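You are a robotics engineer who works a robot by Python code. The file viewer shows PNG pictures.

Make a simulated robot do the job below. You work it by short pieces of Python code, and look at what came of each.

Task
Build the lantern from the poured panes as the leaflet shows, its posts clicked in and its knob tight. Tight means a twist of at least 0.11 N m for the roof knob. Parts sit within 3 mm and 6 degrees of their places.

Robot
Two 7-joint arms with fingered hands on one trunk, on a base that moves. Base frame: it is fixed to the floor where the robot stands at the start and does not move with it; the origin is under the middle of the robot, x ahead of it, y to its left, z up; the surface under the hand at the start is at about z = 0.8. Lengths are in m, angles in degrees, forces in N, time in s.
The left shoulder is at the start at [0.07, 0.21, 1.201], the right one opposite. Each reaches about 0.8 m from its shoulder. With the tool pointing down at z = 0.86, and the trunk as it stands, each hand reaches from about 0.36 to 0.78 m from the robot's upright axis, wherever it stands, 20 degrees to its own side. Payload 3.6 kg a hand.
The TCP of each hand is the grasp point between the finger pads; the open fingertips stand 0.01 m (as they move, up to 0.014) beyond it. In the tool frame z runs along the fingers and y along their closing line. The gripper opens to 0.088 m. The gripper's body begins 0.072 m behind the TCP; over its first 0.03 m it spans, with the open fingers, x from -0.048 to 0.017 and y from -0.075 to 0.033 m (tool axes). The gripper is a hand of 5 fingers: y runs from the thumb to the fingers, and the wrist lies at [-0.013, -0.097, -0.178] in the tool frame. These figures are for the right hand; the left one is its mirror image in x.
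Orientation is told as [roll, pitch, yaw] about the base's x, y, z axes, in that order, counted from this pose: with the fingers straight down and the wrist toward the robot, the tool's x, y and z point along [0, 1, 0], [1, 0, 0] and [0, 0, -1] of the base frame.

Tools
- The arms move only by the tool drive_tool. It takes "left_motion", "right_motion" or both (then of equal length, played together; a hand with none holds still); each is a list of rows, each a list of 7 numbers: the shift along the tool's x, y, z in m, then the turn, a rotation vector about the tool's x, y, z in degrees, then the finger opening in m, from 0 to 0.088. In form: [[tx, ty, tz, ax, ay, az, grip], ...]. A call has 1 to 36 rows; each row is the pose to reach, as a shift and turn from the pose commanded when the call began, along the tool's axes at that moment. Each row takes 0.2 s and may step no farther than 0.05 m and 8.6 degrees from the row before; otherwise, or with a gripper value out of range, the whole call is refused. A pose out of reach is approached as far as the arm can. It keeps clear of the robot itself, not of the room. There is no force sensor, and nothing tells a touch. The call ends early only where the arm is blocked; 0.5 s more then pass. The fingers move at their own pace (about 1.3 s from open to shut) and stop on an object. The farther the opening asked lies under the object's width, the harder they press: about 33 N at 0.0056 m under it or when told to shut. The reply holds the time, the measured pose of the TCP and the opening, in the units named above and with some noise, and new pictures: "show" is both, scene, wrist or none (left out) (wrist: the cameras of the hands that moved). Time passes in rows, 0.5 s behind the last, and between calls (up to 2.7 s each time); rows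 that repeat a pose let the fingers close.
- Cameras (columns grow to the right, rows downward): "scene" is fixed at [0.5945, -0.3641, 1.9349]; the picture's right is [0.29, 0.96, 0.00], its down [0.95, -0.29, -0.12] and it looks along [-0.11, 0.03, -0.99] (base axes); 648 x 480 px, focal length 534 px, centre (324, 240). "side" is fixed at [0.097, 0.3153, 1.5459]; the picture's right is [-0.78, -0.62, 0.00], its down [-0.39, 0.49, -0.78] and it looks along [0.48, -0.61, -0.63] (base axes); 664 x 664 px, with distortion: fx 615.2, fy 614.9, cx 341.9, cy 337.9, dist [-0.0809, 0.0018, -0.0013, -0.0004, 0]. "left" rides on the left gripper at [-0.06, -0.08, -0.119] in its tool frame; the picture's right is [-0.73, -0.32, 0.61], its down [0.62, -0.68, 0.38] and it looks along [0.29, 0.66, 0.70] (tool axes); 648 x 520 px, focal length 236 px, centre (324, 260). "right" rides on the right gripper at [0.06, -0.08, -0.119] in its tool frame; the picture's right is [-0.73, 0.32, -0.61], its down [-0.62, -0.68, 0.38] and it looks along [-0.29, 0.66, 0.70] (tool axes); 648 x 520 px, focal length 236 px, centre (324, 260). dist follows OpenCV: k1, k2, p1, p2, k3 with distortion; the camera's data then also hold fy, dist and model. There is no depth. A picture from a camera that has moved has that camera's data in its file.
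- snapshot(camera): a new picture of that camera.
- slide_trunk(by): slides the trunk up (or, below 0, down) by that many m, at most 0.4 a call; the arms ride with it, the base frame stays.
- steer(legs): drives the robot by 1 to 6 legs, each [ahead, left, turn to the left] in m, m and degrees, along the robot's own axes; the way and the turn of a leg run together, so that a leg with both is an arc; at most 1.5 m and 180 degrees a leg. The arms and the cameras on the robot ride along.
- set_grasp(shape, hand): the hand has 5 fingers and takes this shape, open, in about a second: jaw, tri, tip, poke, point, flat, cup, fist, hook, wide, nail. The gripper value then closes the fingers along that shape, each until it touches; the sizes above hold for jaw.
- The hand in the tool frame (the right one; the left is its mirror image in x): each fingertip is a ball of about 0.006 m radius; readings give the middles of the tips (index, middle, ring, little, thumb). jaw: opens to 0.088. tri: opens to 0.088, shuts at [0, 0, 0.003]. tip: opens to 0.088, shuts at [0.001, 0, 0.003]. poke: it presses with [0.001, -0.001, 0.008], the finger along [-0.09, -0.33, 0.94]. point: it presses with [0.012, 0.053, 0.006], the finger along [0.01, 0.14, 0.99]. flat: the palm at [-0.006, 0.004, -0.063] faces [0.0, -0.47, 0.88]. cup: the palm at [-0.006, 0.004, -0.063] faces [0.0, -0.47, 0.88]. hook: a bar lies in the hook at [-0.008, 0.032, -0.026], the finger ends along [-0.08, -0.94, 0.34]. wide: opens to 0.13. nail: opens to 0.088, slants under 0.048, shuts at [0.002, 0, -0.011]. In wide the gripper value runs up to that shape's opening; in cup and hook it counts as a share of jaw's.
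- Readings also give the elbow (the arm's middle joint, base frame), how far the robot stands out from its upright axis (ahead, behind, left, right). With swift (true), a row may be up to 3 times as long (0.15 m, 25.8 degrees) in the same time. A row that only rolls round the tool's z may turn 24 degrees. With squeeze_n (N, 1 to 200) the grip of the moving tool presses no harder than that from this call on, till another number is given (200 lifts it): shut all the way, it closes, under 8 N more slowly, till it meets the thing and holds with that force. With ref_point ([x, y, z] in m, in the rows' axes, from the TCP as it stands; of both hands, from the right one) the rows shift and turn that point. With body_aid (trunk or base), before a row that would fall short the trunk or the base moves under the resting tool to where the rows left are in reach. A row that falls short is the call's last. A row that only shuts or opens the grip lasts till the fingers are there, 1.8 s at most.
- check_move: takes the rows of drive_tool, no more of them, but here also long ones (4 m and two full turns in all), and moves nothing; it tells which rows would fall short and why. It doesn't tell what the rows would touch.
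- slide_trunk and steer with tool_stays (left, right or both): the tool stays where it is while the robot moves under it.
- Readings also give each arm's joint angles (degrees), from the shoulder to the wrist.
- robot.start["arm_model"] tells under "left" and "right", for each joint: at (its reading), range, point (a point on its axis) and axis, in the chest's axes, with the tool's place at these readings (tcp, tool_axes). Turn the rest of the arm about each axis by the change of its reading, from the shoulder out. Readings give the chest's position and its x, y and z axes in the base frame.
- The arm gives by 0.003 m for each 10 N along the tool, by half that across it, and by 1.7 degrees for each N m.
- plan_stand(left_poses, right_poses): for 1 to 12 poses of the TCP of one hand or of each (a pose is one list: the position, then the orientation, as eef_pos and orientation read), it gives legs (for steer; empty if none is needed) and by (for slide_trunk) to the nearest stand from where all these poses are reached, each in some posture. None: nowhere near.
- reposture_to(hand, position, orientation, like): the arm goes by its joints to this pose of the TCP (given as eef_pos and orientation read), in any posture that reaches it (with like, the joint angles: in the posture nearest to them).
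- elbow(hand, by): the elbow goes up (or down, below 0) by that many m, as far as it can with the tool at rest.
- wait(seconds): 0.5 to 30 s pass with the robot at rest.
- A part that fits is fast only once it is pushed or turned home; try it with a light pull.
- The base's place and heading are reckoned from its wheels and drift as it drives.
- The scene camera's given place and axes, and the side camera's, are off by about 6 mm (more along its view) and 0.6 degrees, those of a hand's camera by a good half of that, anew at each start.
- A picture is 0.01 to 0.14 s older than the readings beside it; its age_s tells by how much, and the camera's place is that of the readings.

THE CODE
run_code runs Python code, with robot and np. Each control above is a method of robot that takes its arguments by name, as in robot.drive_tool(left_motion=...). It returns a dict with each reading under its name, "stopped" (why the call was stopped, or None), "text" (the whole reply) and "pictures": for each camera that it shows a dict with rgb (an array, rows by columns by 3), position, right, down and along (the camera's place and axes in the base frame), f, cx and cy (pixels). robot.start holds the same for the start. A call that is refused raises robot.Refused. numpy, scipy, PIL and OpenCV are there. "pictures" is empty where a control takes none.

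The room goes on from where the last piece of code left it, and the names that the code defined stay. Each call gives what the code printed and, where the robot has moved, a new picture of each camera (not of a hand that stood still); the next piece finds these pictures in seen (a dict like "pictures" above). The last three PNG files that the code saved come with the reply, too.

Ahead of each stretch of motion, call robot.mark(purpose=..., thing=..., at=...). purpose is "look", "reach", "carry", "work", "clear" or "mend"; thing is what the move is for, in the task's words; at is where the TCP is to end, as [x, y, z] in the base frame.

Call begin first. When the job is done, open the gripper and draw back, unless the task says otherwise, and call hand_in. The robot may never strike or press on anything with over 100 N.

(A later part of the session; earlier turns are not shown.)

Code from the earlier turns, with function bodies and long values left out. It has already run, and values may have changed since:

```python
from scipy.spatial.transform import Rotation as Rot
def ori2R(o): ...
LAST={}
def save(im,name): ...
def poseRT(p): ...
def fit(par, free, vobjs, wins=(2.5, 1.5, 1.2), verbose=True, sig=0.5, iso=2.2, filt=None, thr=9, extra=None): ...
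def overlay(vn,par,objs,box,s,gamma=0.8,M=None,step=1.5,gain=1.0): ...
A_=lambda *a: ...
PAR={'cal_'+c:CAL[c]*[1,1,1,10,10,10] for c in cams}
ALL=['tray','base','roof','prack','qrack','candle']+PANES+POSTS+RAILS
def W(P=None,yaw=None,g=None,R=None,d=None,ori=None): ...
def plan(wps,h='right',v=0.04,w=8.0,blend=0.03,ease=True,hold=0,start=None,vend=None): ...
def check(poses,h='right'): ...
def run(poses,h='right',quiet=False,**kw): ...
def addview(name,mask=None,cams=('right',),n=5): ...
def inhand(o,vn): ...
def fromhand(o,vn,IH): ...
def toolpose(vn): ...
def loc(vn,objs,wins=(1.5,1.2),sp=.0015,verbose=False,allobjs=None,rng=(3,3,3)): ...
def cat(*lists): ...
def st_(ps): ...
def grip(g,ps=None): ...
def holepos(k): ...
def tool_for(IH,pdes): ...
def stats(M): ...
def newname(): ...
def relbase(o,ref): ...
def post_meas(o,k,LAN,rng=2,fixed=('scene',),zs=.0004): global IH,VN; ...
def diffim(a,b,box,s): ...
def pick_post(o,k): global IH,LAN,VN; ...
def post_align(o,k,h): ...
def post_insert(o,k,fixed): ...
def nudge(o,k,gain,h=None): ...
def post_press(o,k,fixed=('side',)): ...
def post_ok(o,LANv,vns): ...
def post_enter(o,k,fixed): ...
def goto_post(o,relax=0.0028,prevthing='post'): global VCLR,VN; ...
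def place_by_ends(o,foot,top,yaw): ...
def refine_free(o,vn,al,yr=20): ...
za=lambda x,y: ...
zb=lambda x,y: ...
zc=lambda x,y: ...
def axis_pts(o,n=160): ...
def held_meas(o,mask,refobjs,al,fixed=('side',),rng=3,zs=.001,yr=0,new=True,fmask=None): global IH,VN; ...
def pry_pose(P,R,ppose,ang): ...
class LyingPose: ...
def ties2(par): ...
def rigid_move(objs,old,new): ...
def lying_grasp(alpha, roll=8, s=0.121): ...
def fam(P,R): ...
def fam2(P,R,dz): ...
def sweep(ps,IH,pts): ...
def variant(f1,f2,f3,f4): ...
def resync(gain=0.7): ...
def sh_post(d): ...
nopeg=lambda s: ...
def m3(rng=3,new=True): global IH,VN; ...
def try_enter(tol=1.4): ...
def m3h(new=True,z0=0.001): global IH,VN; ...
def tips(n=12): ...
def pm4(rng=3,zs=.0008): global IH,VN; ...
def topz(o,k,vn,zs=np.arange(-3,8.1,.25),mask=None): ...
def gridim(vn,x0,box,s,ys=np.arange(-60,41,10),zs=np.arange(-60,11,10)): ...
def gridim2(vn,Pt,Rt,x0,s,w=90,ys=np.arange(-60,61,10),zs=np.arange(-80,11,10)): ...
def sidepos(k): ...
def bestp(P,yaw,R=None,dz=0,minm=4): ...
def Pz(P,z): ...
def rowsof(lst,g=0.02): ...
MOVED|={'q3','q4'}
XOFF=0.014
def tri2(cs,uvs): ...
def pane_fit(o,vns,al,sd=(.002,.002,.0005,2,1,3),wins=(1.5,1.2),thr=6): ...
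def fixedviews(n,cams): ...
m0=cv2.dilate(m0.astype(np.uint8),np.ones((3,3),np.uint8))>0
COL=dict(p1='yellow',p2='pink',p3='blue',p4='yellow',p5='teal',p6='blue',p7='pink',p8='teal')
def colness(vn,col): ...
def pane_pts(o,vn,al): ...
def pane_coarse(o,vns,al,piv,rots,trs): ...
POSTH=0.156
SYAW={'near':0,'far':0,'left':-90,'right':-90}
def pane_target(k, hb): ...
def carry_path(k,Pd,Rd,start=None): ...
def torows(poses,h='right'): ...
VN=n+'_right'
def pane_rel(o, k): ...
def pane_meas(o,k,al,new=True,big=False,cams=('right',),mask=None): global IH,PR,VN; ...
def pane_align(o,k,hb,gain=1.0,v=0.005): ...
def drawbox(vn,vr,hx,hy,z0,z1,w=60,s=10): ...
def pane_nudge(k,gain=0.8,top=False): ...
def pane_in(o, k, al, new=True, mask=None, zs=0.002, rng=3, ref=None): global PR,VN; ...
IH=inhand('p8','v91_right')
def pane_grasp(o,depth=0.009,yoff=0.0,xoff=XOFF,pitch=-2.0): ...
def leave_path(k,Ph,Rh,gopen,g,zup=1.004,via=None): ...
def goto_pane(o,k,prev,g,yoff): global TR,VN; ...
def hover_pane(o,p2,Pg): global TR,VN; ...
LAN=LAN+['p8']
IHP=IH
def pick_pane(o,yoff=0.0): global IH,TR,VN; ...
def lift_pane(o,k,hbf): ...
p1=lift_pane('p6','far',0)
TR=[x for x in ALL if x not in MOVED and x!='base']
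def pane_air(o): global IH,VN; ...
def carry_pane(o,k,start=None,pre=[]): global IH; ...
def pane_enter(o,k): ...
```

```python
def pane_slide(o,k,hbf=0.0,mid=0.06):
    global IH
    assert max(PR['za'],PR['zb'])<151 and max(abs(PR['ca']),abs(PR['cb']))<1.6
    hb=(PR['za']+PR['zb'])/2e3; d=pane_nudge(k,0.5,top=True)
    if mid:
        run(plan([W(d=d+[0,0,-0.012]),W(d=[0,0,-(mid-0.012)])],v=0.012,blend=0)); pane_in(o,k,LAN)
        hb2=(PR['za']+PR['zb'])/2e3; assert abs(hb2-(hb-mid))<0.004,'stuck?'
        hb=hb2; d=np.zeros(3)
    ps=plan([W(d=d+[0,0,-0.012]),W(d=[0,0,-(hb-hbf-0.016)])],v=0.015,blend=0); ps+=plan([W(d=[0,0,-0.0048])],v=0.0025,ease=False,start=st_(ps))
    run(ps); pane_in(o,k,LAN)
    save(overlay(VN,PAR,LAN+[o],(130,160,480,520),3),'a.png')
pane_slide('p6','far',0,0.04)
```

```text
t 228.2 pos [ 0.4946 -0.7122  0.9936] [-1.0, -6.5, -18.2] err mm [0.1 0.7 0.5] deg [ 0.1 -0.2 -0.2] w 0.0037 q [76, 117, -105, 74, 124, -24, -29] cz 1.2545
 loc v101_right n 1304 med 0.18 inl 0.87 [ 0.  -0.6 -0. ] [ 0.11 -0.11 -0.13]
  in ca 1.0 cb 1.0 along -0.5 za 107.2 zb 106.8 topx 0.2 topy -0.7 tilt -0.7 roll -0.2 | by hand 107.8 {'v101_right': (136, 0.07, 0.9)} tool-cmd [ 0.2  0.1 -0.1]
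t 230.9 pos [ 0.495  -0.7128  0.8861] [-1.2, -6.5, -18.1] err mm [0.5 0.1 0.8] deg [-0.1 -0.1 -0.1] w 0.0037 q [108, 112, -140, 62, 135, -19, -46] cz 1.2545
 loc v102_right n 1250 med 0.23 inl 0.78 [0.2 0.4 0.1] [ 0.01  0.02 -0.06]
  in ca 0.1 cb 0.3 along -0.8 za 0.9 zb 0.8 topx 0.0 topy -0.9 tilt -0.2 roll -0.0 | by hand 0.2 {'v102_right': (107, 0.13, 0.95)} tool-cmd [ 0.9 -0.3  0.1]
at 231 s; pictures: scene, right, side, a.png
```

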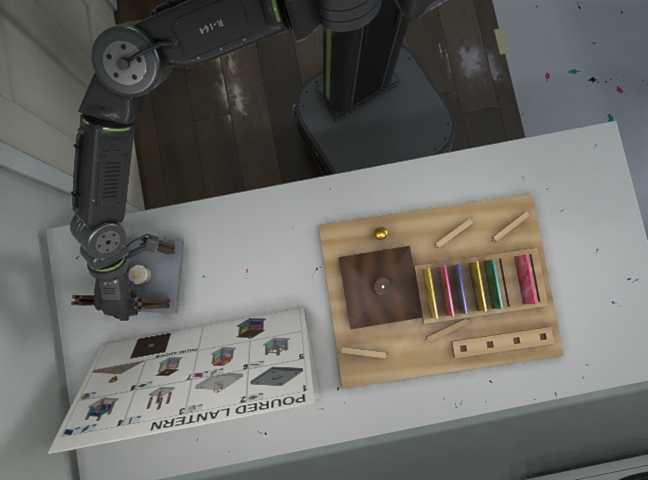

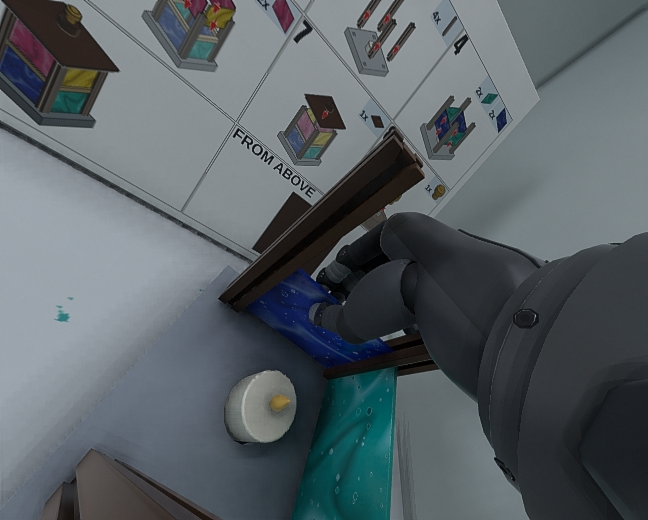

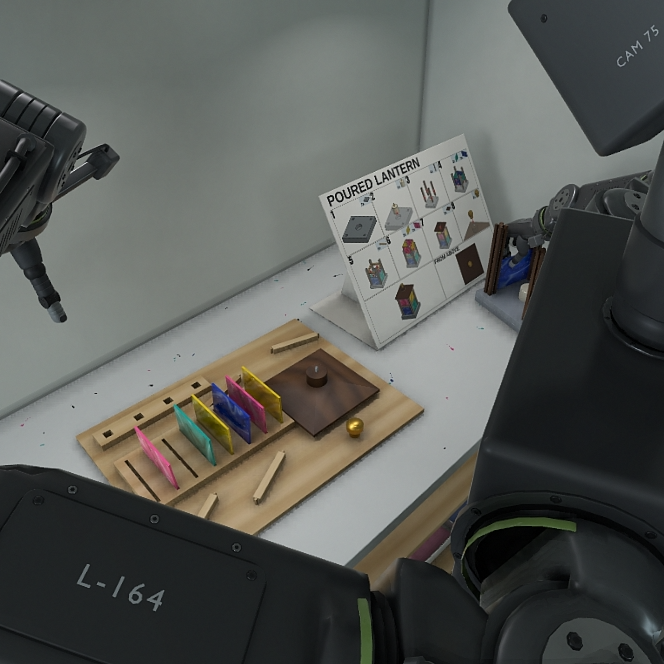

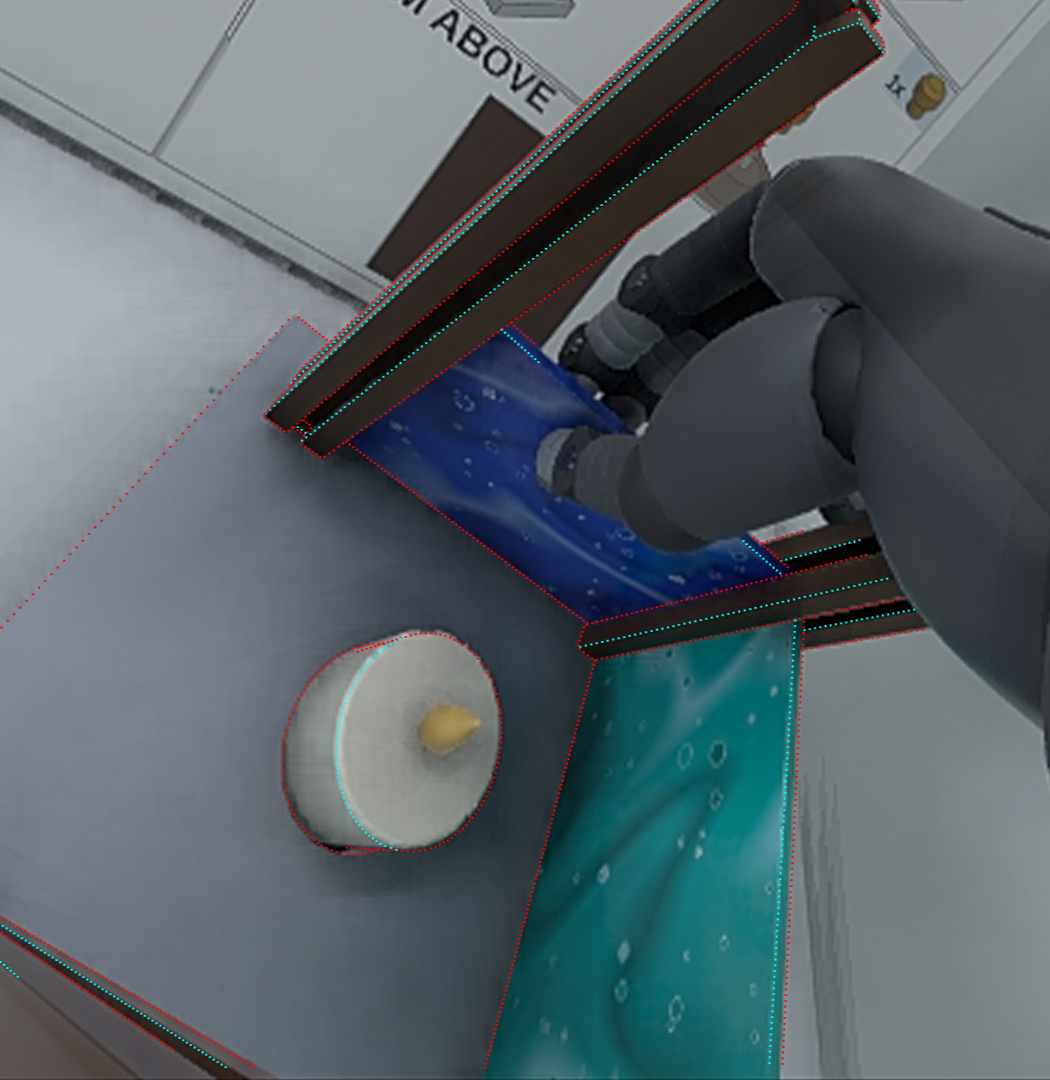

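```python
PAR['p6']=pane_target('far',0); LAN=LAN+['p6']
p2,Pg=goto_pane('p5','far','blue pane',0.016,0.001)
pane_in('p6','far',[x for x in LAN if x!='p6'],new=False,ref=0.0005); assert abs(PR['za'])<2.5
hover_pane('p5',p2,Pg)
```

```text
5 21 every row is in reach
t 233.4 pos [ 0.4942 -0.7118  1.006 ] [-1.2, -6.5, -18.1] err mm [-0.3  1.1  2. ] deg [-0.1 -0.1 -0.1] w 0.0136 q [73, 118, -101, 76, 125, -25, -28] cz 1.2516
 loc v103_right n 1318 med 0.20 inl 0.87 [-1.7  0.7 -0.8] [ 0.13 -0.06 -0.13]
  in ca 0.0 cb 0.0 along -1.0 za -1.1 zb 0.3 topx 0.0 topy -0.0 tilt 0.0 roll 0.8 | by hand 0.5 {'v103_right': (126, 0.1, 0.9)} tool-cmd [-0.3  0.7  0.6]
t 238.1 pos [ 0.6513 -0.0247  0.8929] [-0.1, -1.8, 81.7] err mm [0.7 0.8 0.2] deg [-0.2 -0.1  0.2] w 0.0136 q [54, 41, -68, 81, 88, -51, -40] cz 1.2534
 loc v104_right n 1450 med 0.18 inl 0.83 [ 1.4 -0.1  1. ] [ 0.15  0.12 -0.02]
  p5 [ 0.6651 -0.0287  0.8776 82.2331 -0.0073 -0.2295] shift [ 0.8 -0.1 -0.1] {'v104_right': (108, 0.1, 0.99)} tool-cmd [1.7 1.5 0.8]
at 238 s; pictures: scene, right, side, a.png
```

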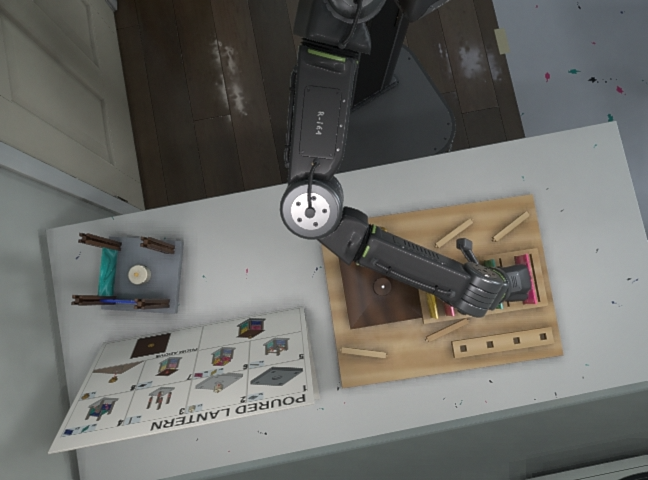

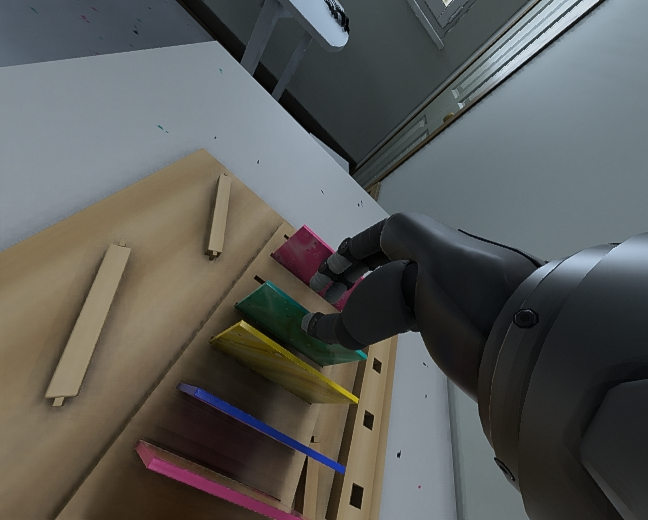

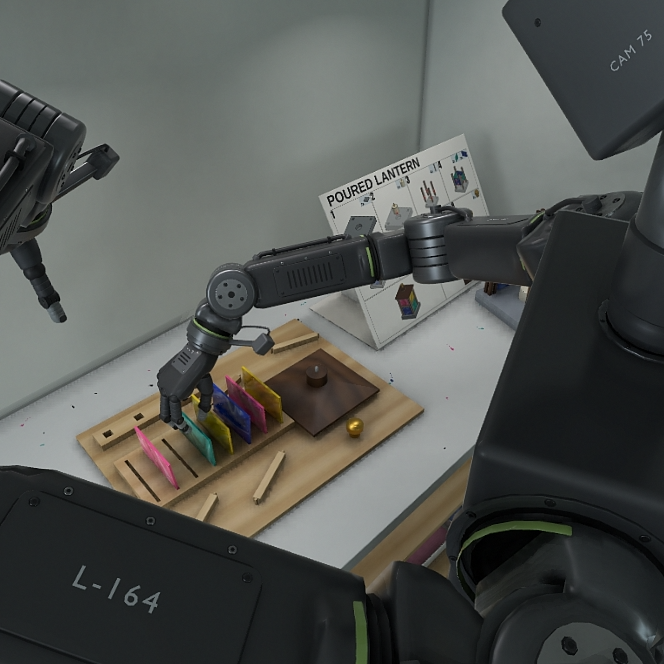

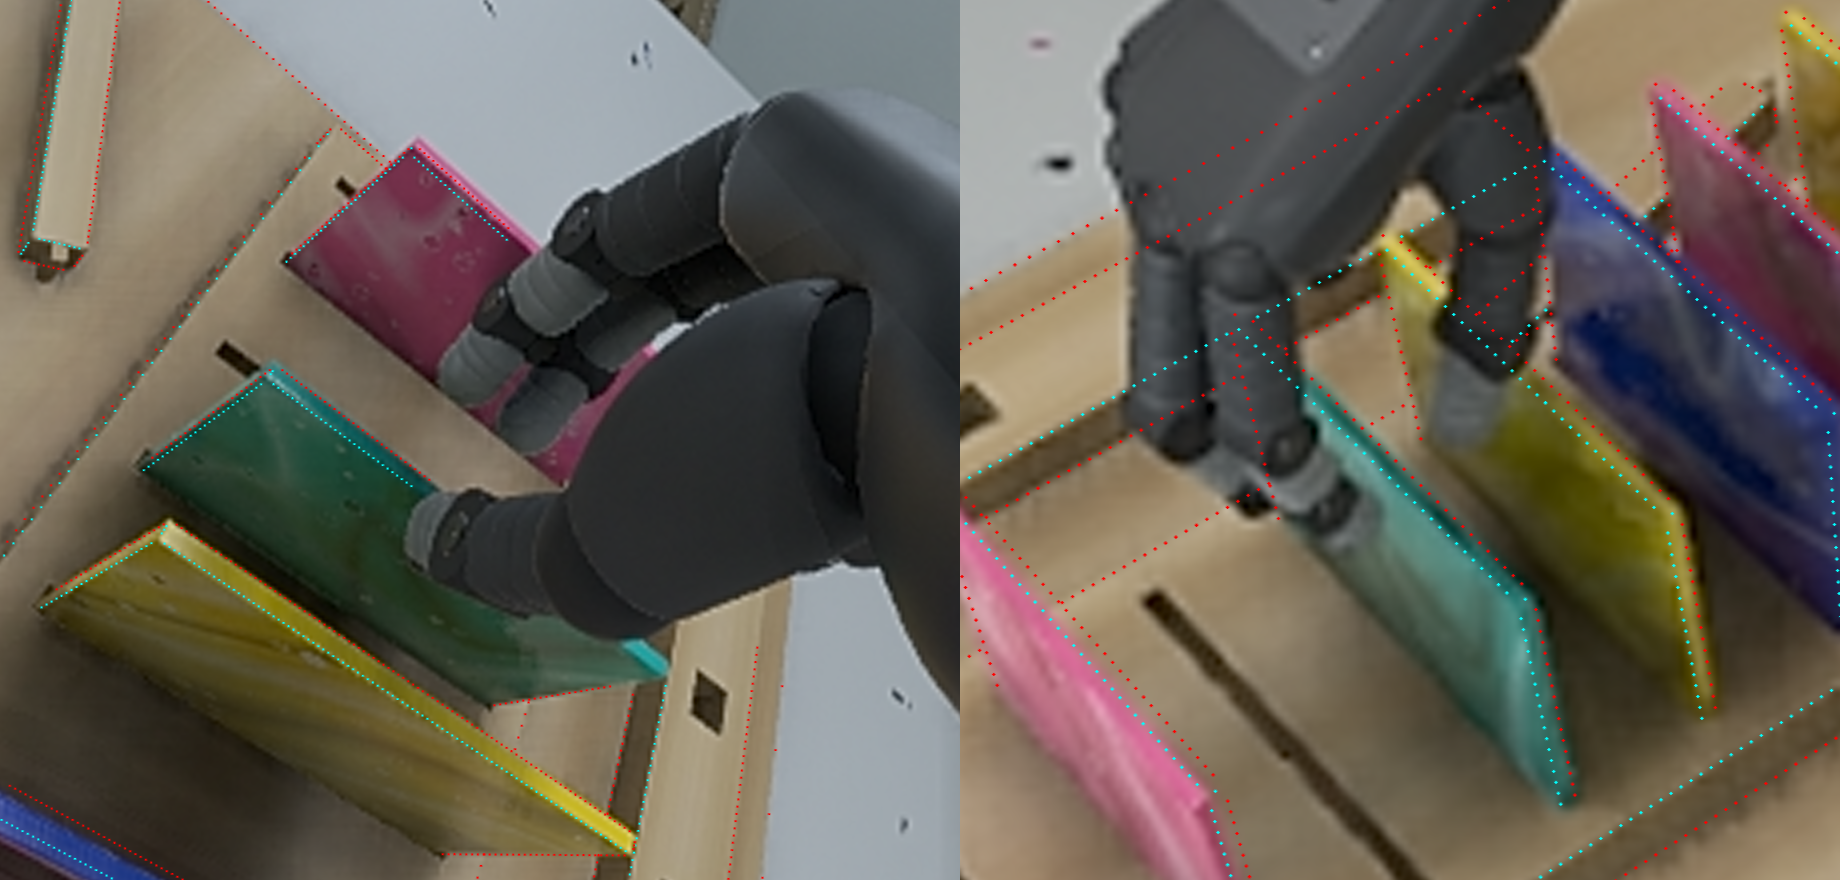

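```python
def pick_carry(o,k,yoff,hbf=0.0):
    global IH,TR
    pick_pane(o,yoff)
    assert abs(IH[1][2]+0.009)<0.003 and abs(IH[1][1])<0.004 and abs(IH[1][0]+XOFF)<0.004
    p1=lift_pane(o,k,hbf); MOVED.add(o); TR=[x for x in ALL if x not in MOVED and x!='base']
    Rn=Rot.from_rotvec(np.radians([5.8,0,0])).as_matrix(); Rn=ori2R([0,-6.0,0]).T@poseRT(A_(0,0,0,-0.5,0.9,0))[0]
    IH=(Rn,A_(IH[1][0],0.0008,IH[1][2]+0.0005))
    carry_pane(o,k,st_(p1),p1)
def carry_pane(o,k,start=None,pre=[]):
    Pd,Rd=tool_for(IH,pane_target(k,POSTH+0.006))
    p2=carry_path(k,Pd,Rd,start); ps=pre+p2
    txt=check(ps[:-1][::2]+plan([W(Pd),W(d=[0,0,-0.165])],start=st_(p2),v=0.1,ease=False)); print(len(ps),txt.split('\n')[0]); assert txt.startswith('every')
    assert min(x[1] for x in sweep(p2,IH,[(0,.05,-.07),(0,-.05,-.07),(0,.05,0),(0,-.05,0)]))>0.04
    run(ps); pane_meas(o,k,LAN,big=True); print('elbow',LAST['right_elbow'])
    save(overlay(VN,PAR,LAN+[o],(190,240,410,400),6),'b.png')
print(ori2R([0,-6.0,0]).T@poseRT(A_(0,0,0,-0.5,0.9,0))[0],IHP[0])
pick_carry('p5','left',0.001)
```

```text
[[-0.0087  0.9998 -0.0157]
 [ 0.9945  0.0103  0.1044]
 [ 0.1045 -0.0147 -0.9944]] [[ 0.0137  0.9996 -0.0242]
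 [ 0.9949 -0.0112  0.1004]
 [ 0.1001 -0.0254 -0.9947]]
t 240.6 pos [ 0.6513 -0.0259  0.8702] [0.0, -2.0, 82.1] err mm [-0.1 -0.1  1.6] deg [-0.   0.  -0.1] w 0.0 q [52, 40, -68, 78, 89, -49, -44] cz 1.2534
 loc v105_right n 1412 med 0.20 inl 0.84 [ 1.1 -0.   0.4] [0.11 0.14 0.01]
  p5 [ 0.6655 -0.0274  0.8774 82.3522  0.1123  0.375 ] inhand [-14.1  -0.2  -7.5] {'v105_right': (129, 0.1, 0.96)} tool-cmd [0.2 0.8 1.2]
32 every row is in reach
t 247.6 pos [ 0.4699 -0.6599  1.0518] [-0.7, -5.9, -109.5] err mm [-1.  -0.7  2.8] deg [ 0.  -0.2 -0. ] w 0.0 q [6, 122, -52, 95, 81, -67, 124] cz 1.2508
 loc v106_right n 1265 med 0.15 inl 0.94 [ 1.5  1.2 -0.2] [ 0.02 -0.14 -0.06]
   ca -2.2 cb 1.7 along -1.4 za 164.9 zb 163.4 topx 0.6 topy -2.4 tilt 0.7 roll -0.8 | inhand [-14.2   0.9  -7.5] {'v106_right': (203, 0.14, 0.8)} tool-cmd [-2.4  0.3  1.7]
elbow [0.267, -0.4774, 1.3939]
at 248 s; pictures: scene, right, side, a.png, b.png
```

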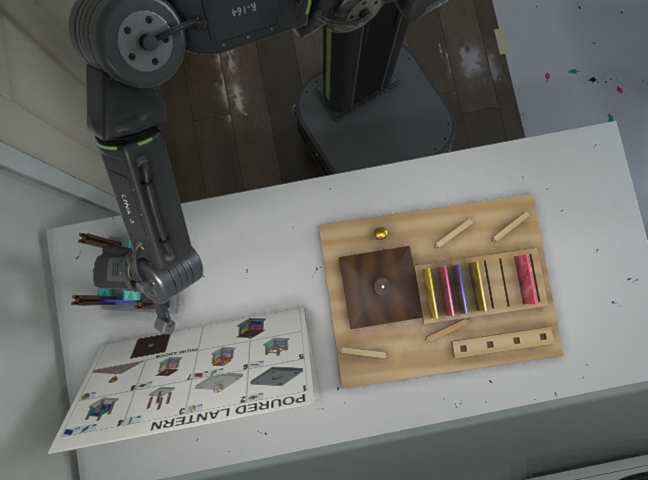

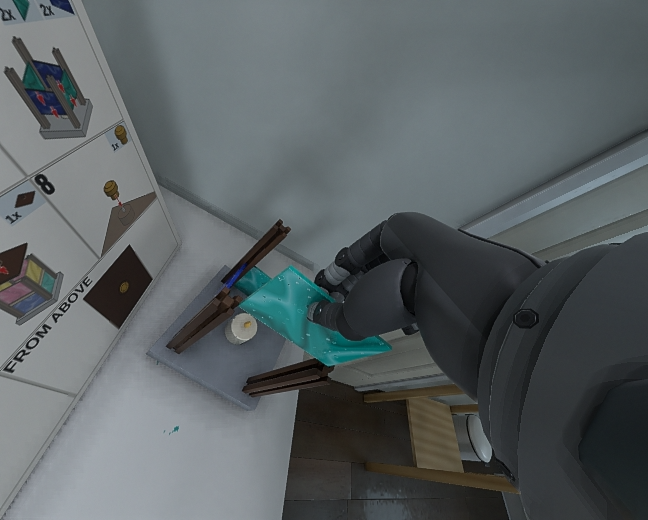

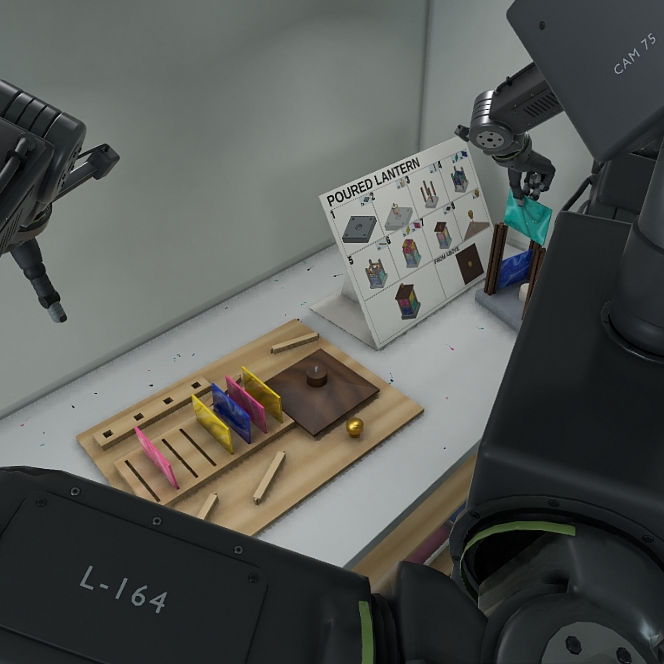

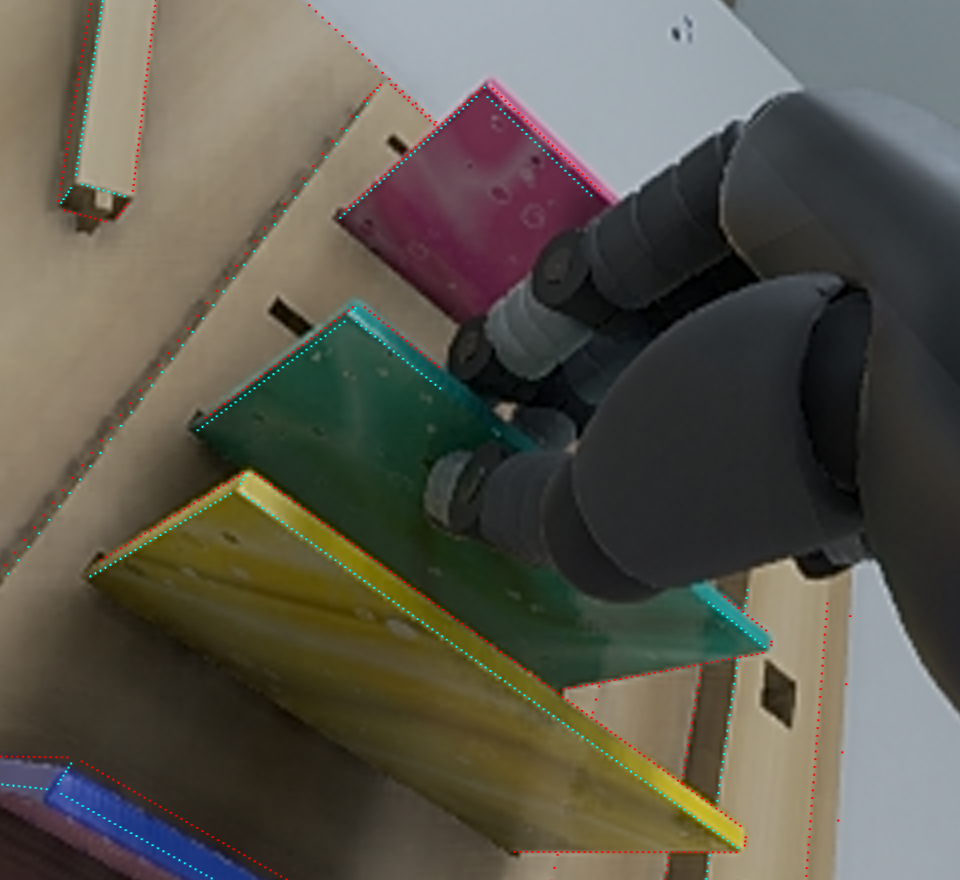

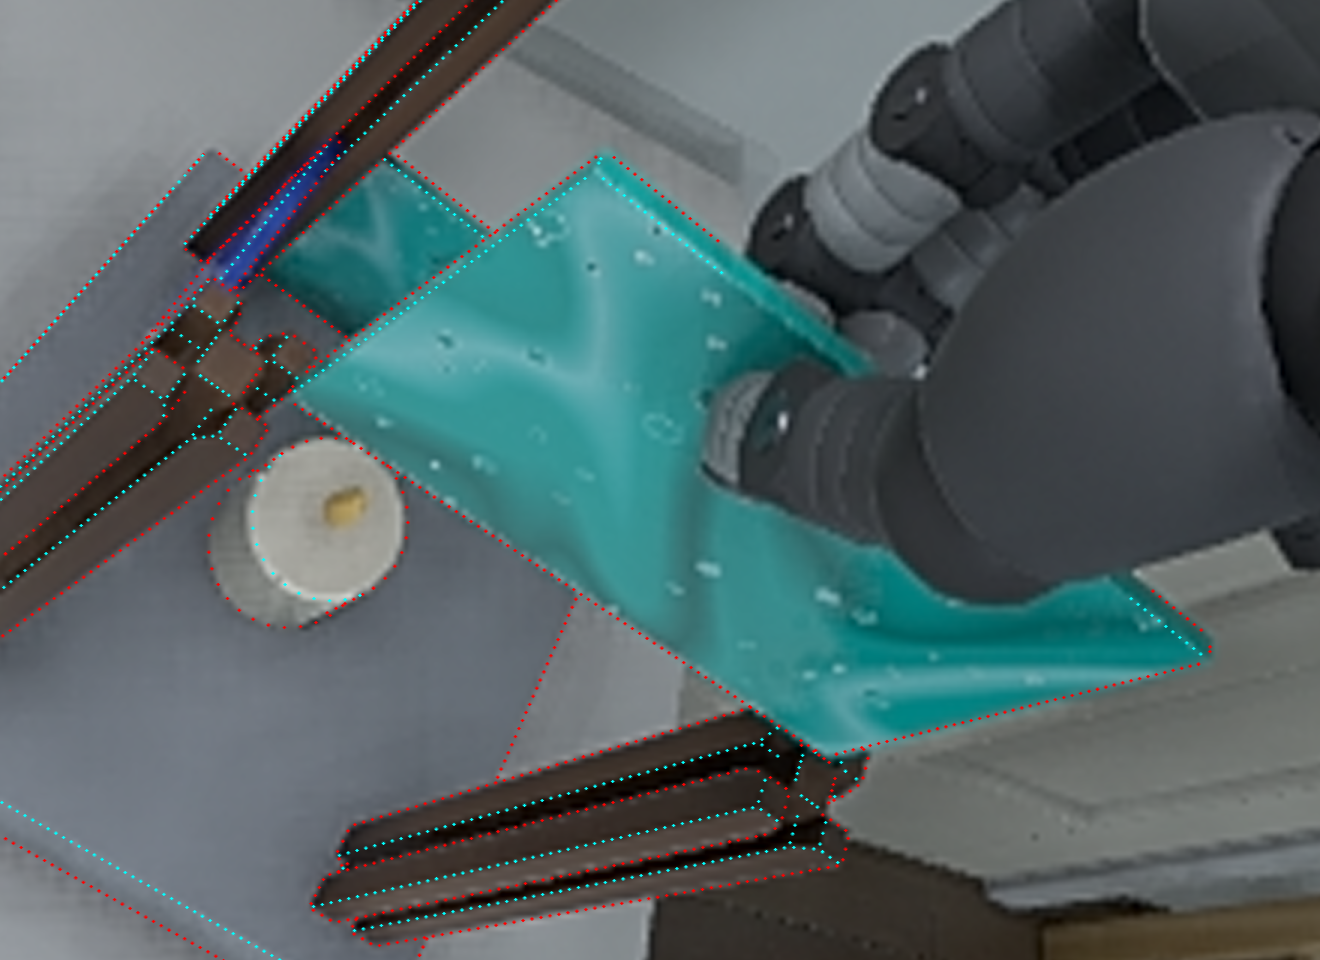

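```python
pane_enter('p5','left')
pane_slide('p5','left',0,0.04)
```

```text
t 248.7 pos [ 0.469  -0.6613  1.0449] [-1.5, -6.7, -111.7] err mm [-3.9 -1.2  1.4] deg [-0.1 -0.2 -0. ] w 0.0 q [3, 120, -50, 93, 81, -69, 125] cz 1.2521
 loc v107_right n 1215 med 0.18 inl 0.90 [0.1 0.7 0.9] [ 0.02 -0.06 -0.14]
   ca 0.6 cb 0.3 along -1.2 za 157.5 zb 157.6 topx 0.3 topy -1.2 tilt -0.1 roll 0.0 | inhand [-14.1   0.9  -7.4] {'v107_right': (210, 0.18, 0.83)} tool-cmd [-3.5  0.6  0.4]
t 250.1 pos [ 0.4715 -0.6607  1.0346] [-1.5, -6.6, -111.9] err mm [-2.4 -0.6  2.1] deg [-0.  -0.3 -0.2] w 0.0 q [2, 119, -50, 92, 80, -69, 126] cz 1.2521
 loc v108_right n 1159 med 0.16 inl 0.92 [1.4 1.9 0.9] [ 0.11 -0.17 -0.13]
   ca 1.4 cb 1.4 along 0.5 za 147.7 zb 148.4 topx 1.5 topy 1.0 tilt 0.1 roll 0.4 | inhand [-13.6   0.9  -7.7] {'v108_right': (197, 0.17, 0.8)} tool-cmd [-3.3 -1.2  1.7]
t 251.5 pos [ 0.4701 -0.6604  0.9941] [-1.5, -6.6, -111.9] err mm [-3.5 -1.1  1.6] deg [-0.  -0.3 -0.2] w 0.0 q [-2, 114, -48, 91, 77, -67, 130] cz 1.2506
 loc v109_right n 1300 med 0.15 inl 0.90 [1.4 3.1 0.5] [ 0.04 -0.16 -0.1 ]
  in ca 0.4 cb 0.0 along -0.5 za 107.3 zb 107.0 topx -0.0 topy -0.7 tilt -0.2 roll -0.1 | by hand 106.9 {'v109_right': (122, 0.14, 0.92)} tool-cmd [-3.7  0.1  0.6]
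t 254.1 pos [ 0.4716 -0.6592  0.8869] [-1.5, -6.8, -111.8] err mm [-2.   0.1  2.3] deg [-0.2 -0.2 -0.1] w 0.0 q [-6, 95, -42, 81, 63, -69, 134] cz 1.2517
 loc v110_right n 1653 med 0.15 inl 0.84 [ 0.3  2.  -1.5] [ 0.01 -0.2  -0.18]
  in ca 0.0 cb -0.0 along 0.2 za -0.1 zb -0.6 topx 0.0 topy -0.2 tilt 0.0 roll -0.3 | by hand -0.4 {'v110_right': (37, 0.13, 0.89)} tool-cmd [-3.1  0.   1.2]
at 254 s; pictures: scene, right, side, a.png
```

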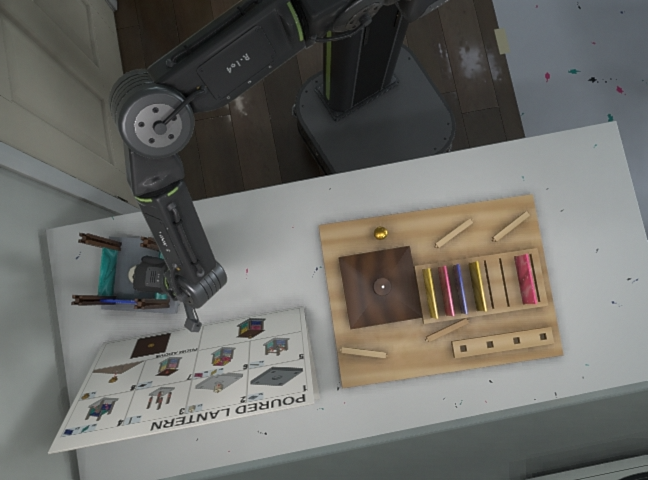

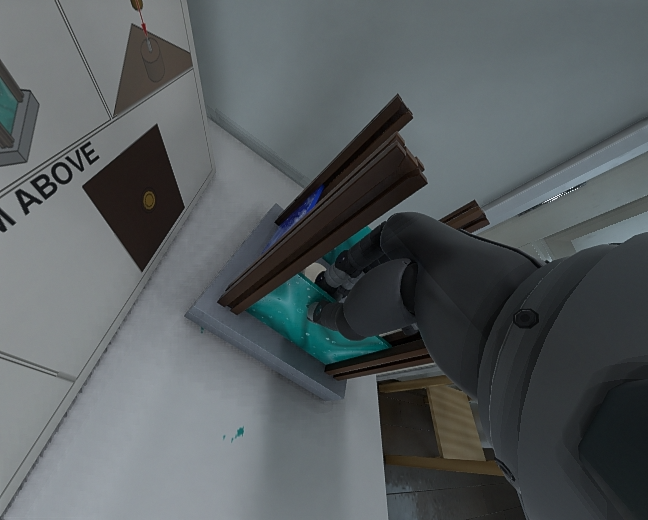

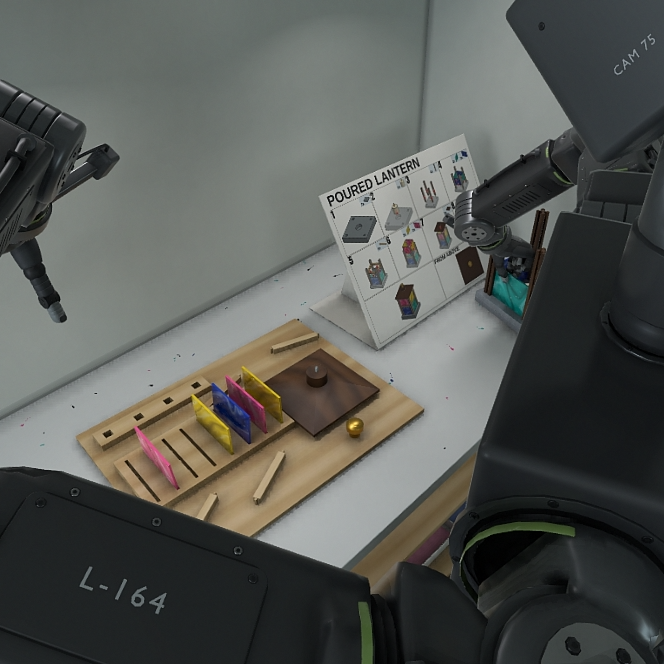

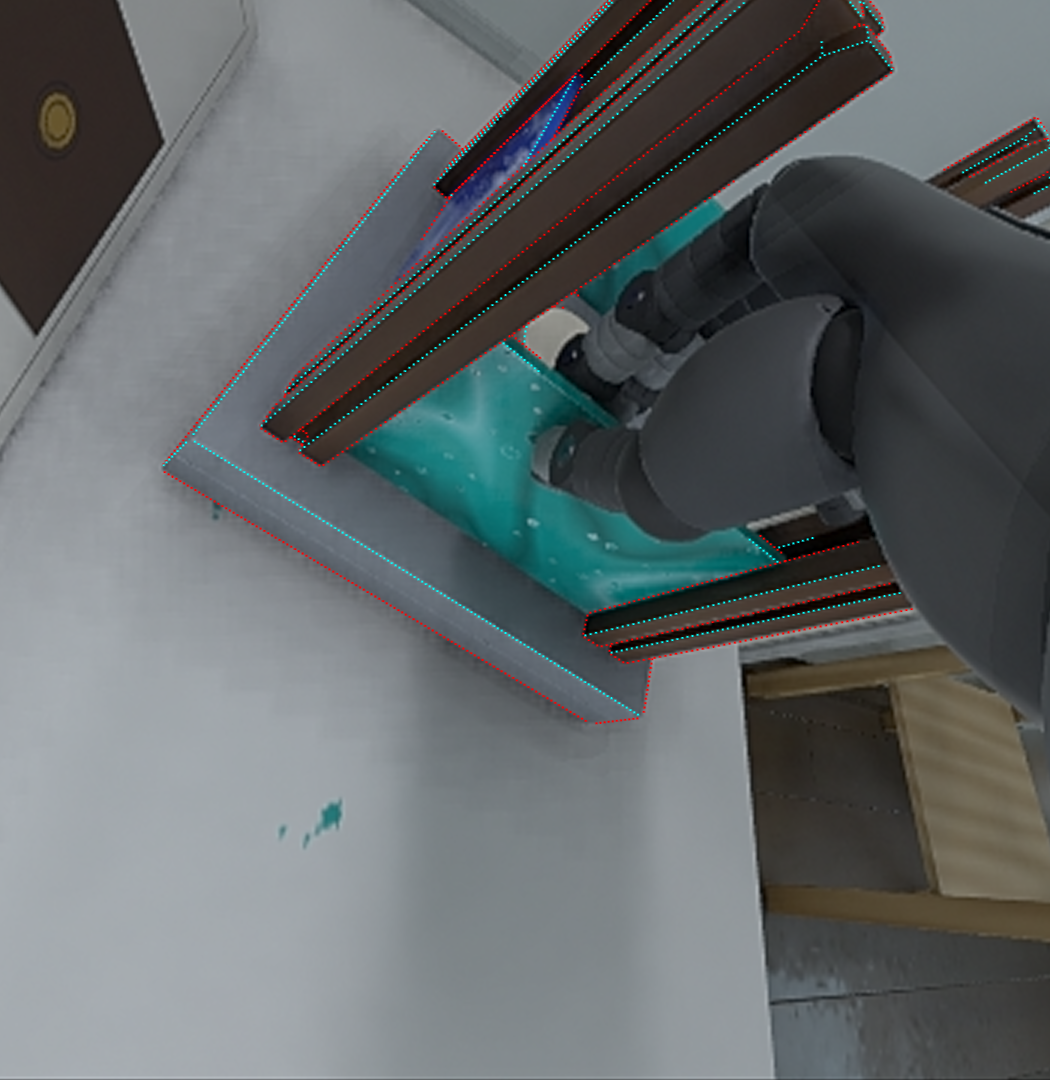

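```python
resync(0.7)
PAR['p5']=pane_target('left',0); LAN=LAN+['p5']
p2,Pg=goto_pane('p3','left','teal pane',0.012,0.001)
pane_in('p5','left',[x for x in LAN if x!='p5'],new=False,ref=0.0005); assert abs(PR['za'])<2.5
hover_pane('p3',p2,Pg)
```

```text
5 28 every row is in reach
t 256.5 pos [ 0.4719 -0.662   1.0039] [-1.5, -6.7, -111.8] err mm [ 0.4 -2.8 -0.1] deg [-0.   0.  -0.1] w 0.0162 q [-2, 115, -48, 91, 79, -66, 129] cz 1.2518
 loc v111_right n 1390 med 0.18 inl 0.91 [0.9 2.5 1.3] [ 0.02 -0.22 -0.17]
  in ca 0.0 cb 0.0 along 0.5 za -0.5 zb -1.3 topx 0.0 topy -0.0 tilt 0.0 roll -0.4 | by hand 0.5 {'v111_right': (118, 0.09, 0.97)} tool-cmd [-0.7 -3.4 -1.4]
t 264.0 pos [ 0.6424 -0.0948  0.8906] [0.0, -1.9, 81.8] err mm [ 1.7 -2.1 -2.2] deg [-0.1  0.   0.2] w 0.0142 q [36, 44, -41, 86, 82, -63, -48] cz 1.2517
 loc v112_right n 1583 med 0.18 inl 0.86 [ 0.3 -0.3  0.8] [-0.03 -0.04 -0.02]
  p3 [ 0.6549 -0.0978  0.8777 81.7261  0.0442 -5.7372] shift [ 0.5 -1.4 -0.1] {'v112_right': (96, 0.11, 0.93)} tool-cmd [ 2.3 -1.5 -1.7]
at 264 s; pictures: scene, right, side, a.png
```

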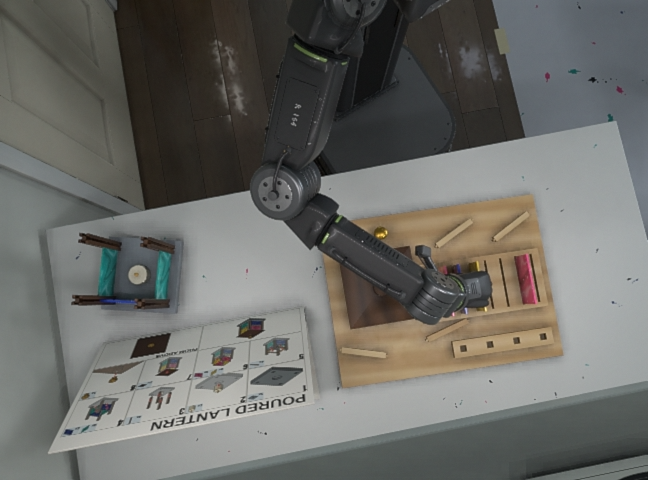

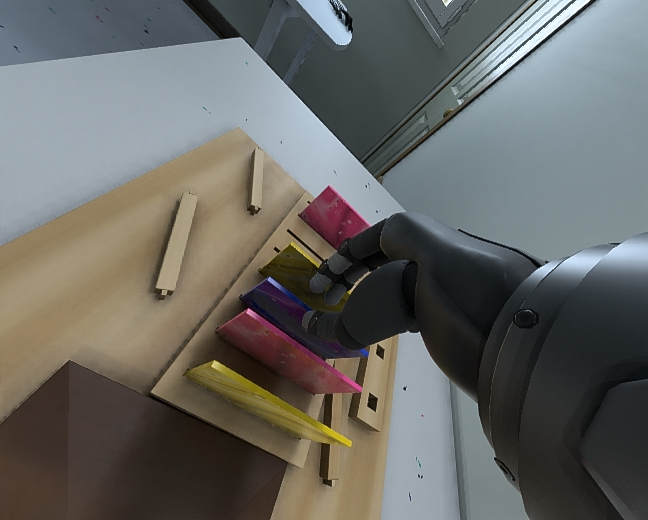

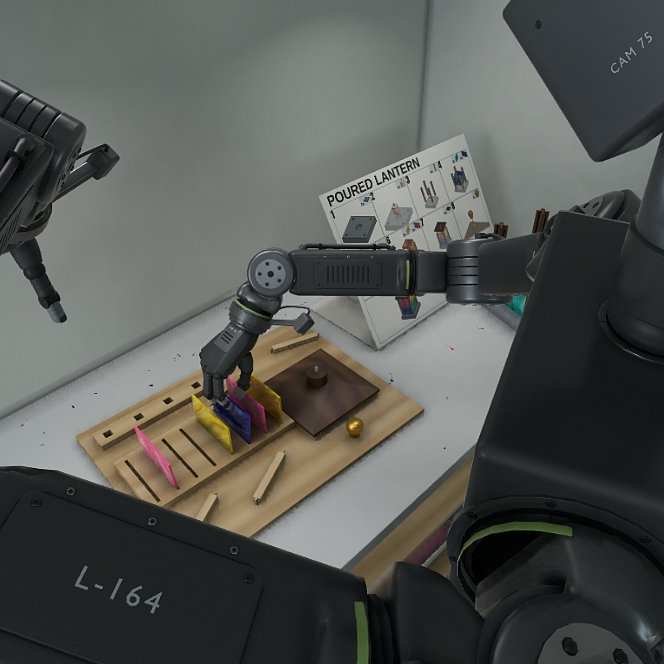

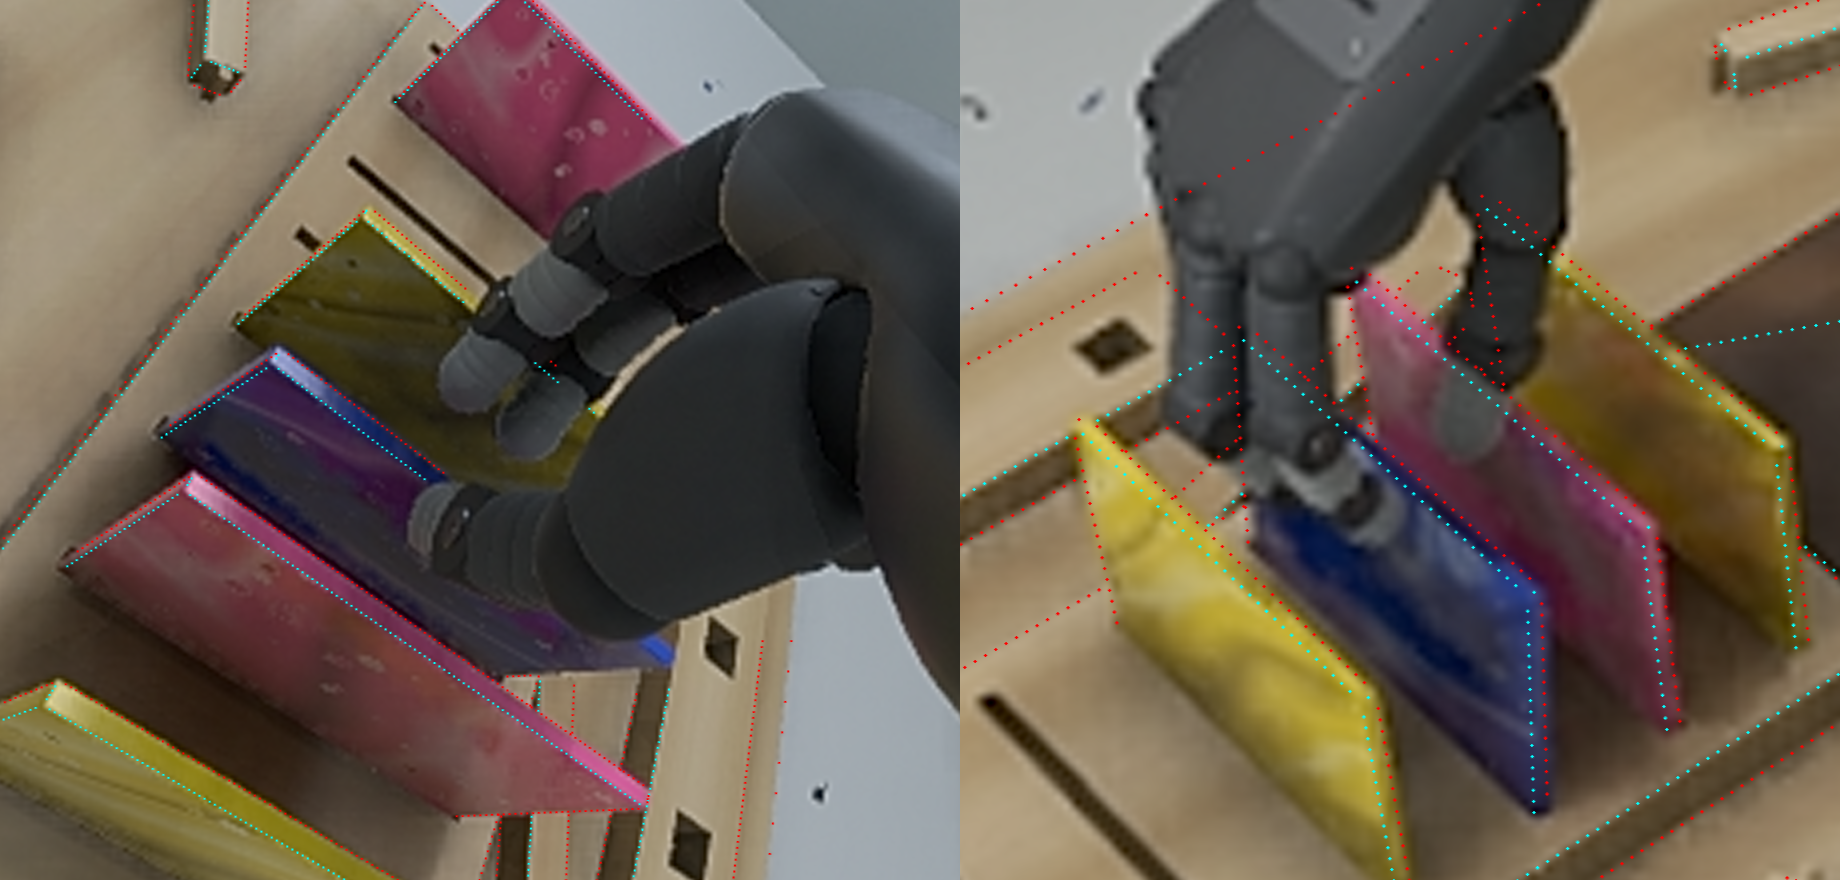

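```python
print(LAST['right_elbow'])
def lift_pane(o,k,hbf):
    Rl=ori2R([0,0,PAR['base'][3]+SYAW[k]]); Pl=sidepos(k)+Rl[:,0]*XOFF+[0,0,0.061+hbf]
    robot.mark(purpose='carry',thing=COL[o]+' pane',at=list(Pl))
    side=-poseRT(PAR[o])[0][:,2]*[1,1,0]*0.03
    p1=plan([W(d=side+[0,0,0.02])],v=0.01,ease=False); p1+=plan([W(d=[-0.001,-0.002,0.066])],v=0.025,ease=False,start=st_(p1))
    return p1
pick_carry('p3','near',0.0008)
```

```text
[0.398, -0.3711, 1.0757]
t 266.3 pos [ 0.6414 -0.094   0.8697] [-0.1, -1.9, 81.8] err mm [0.1 0.1 1. ] deg [-0.1 -0.1  0.1] w 0.0025 q [34, 43, -42, 84, 81, -62, -50] cz 1.2517
 loc v113_right n 1655 med 0.20 inl 0.86 [ 0.8 -0.5  1.2] [ 0.06 -0.1   0.08]
  p3 [ 0.6557 -0.0971  0.8775 81.4317  0.3486 -5.7719] inhand [-14.4  -1.1  -8.2] {'v113_right': (120, 0.12, 0.93)} tool-cmd [0.3 0.5 0.7]
26 every row is in reach
t 272.1 pos [ 0.3912 -0.6731  1.0516] [-0.9, -5.9, -19.5] err mm [-0.7  0.8  3.3] deg [ 0.   0.1 -0. ] w 0.0017 q [71, 140, -97, 98, 117, -27, -22] cz 1.2508
 loc v114_right n 1079 med 0.15 inl 0.90 [ 0.2 -0.1 -0.4] [ 0.02 -0.12 -0.12]
   ca -0.6 cb -5.0 along 0.6 za 164.8 zb 162.4 topx -1.5 topy -1.2 tilt 1.0 roll -1.4 | inhand [-15.2   0.5  -6.7] {'v114_right': (199, 0.08, 0.93)} tool-cmd [-1.5  0.1  2.6]
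elbow [0.053, -0.4791, 1.3184]
at 272 s; pictures: scene, right, side, a.png, b.png
```

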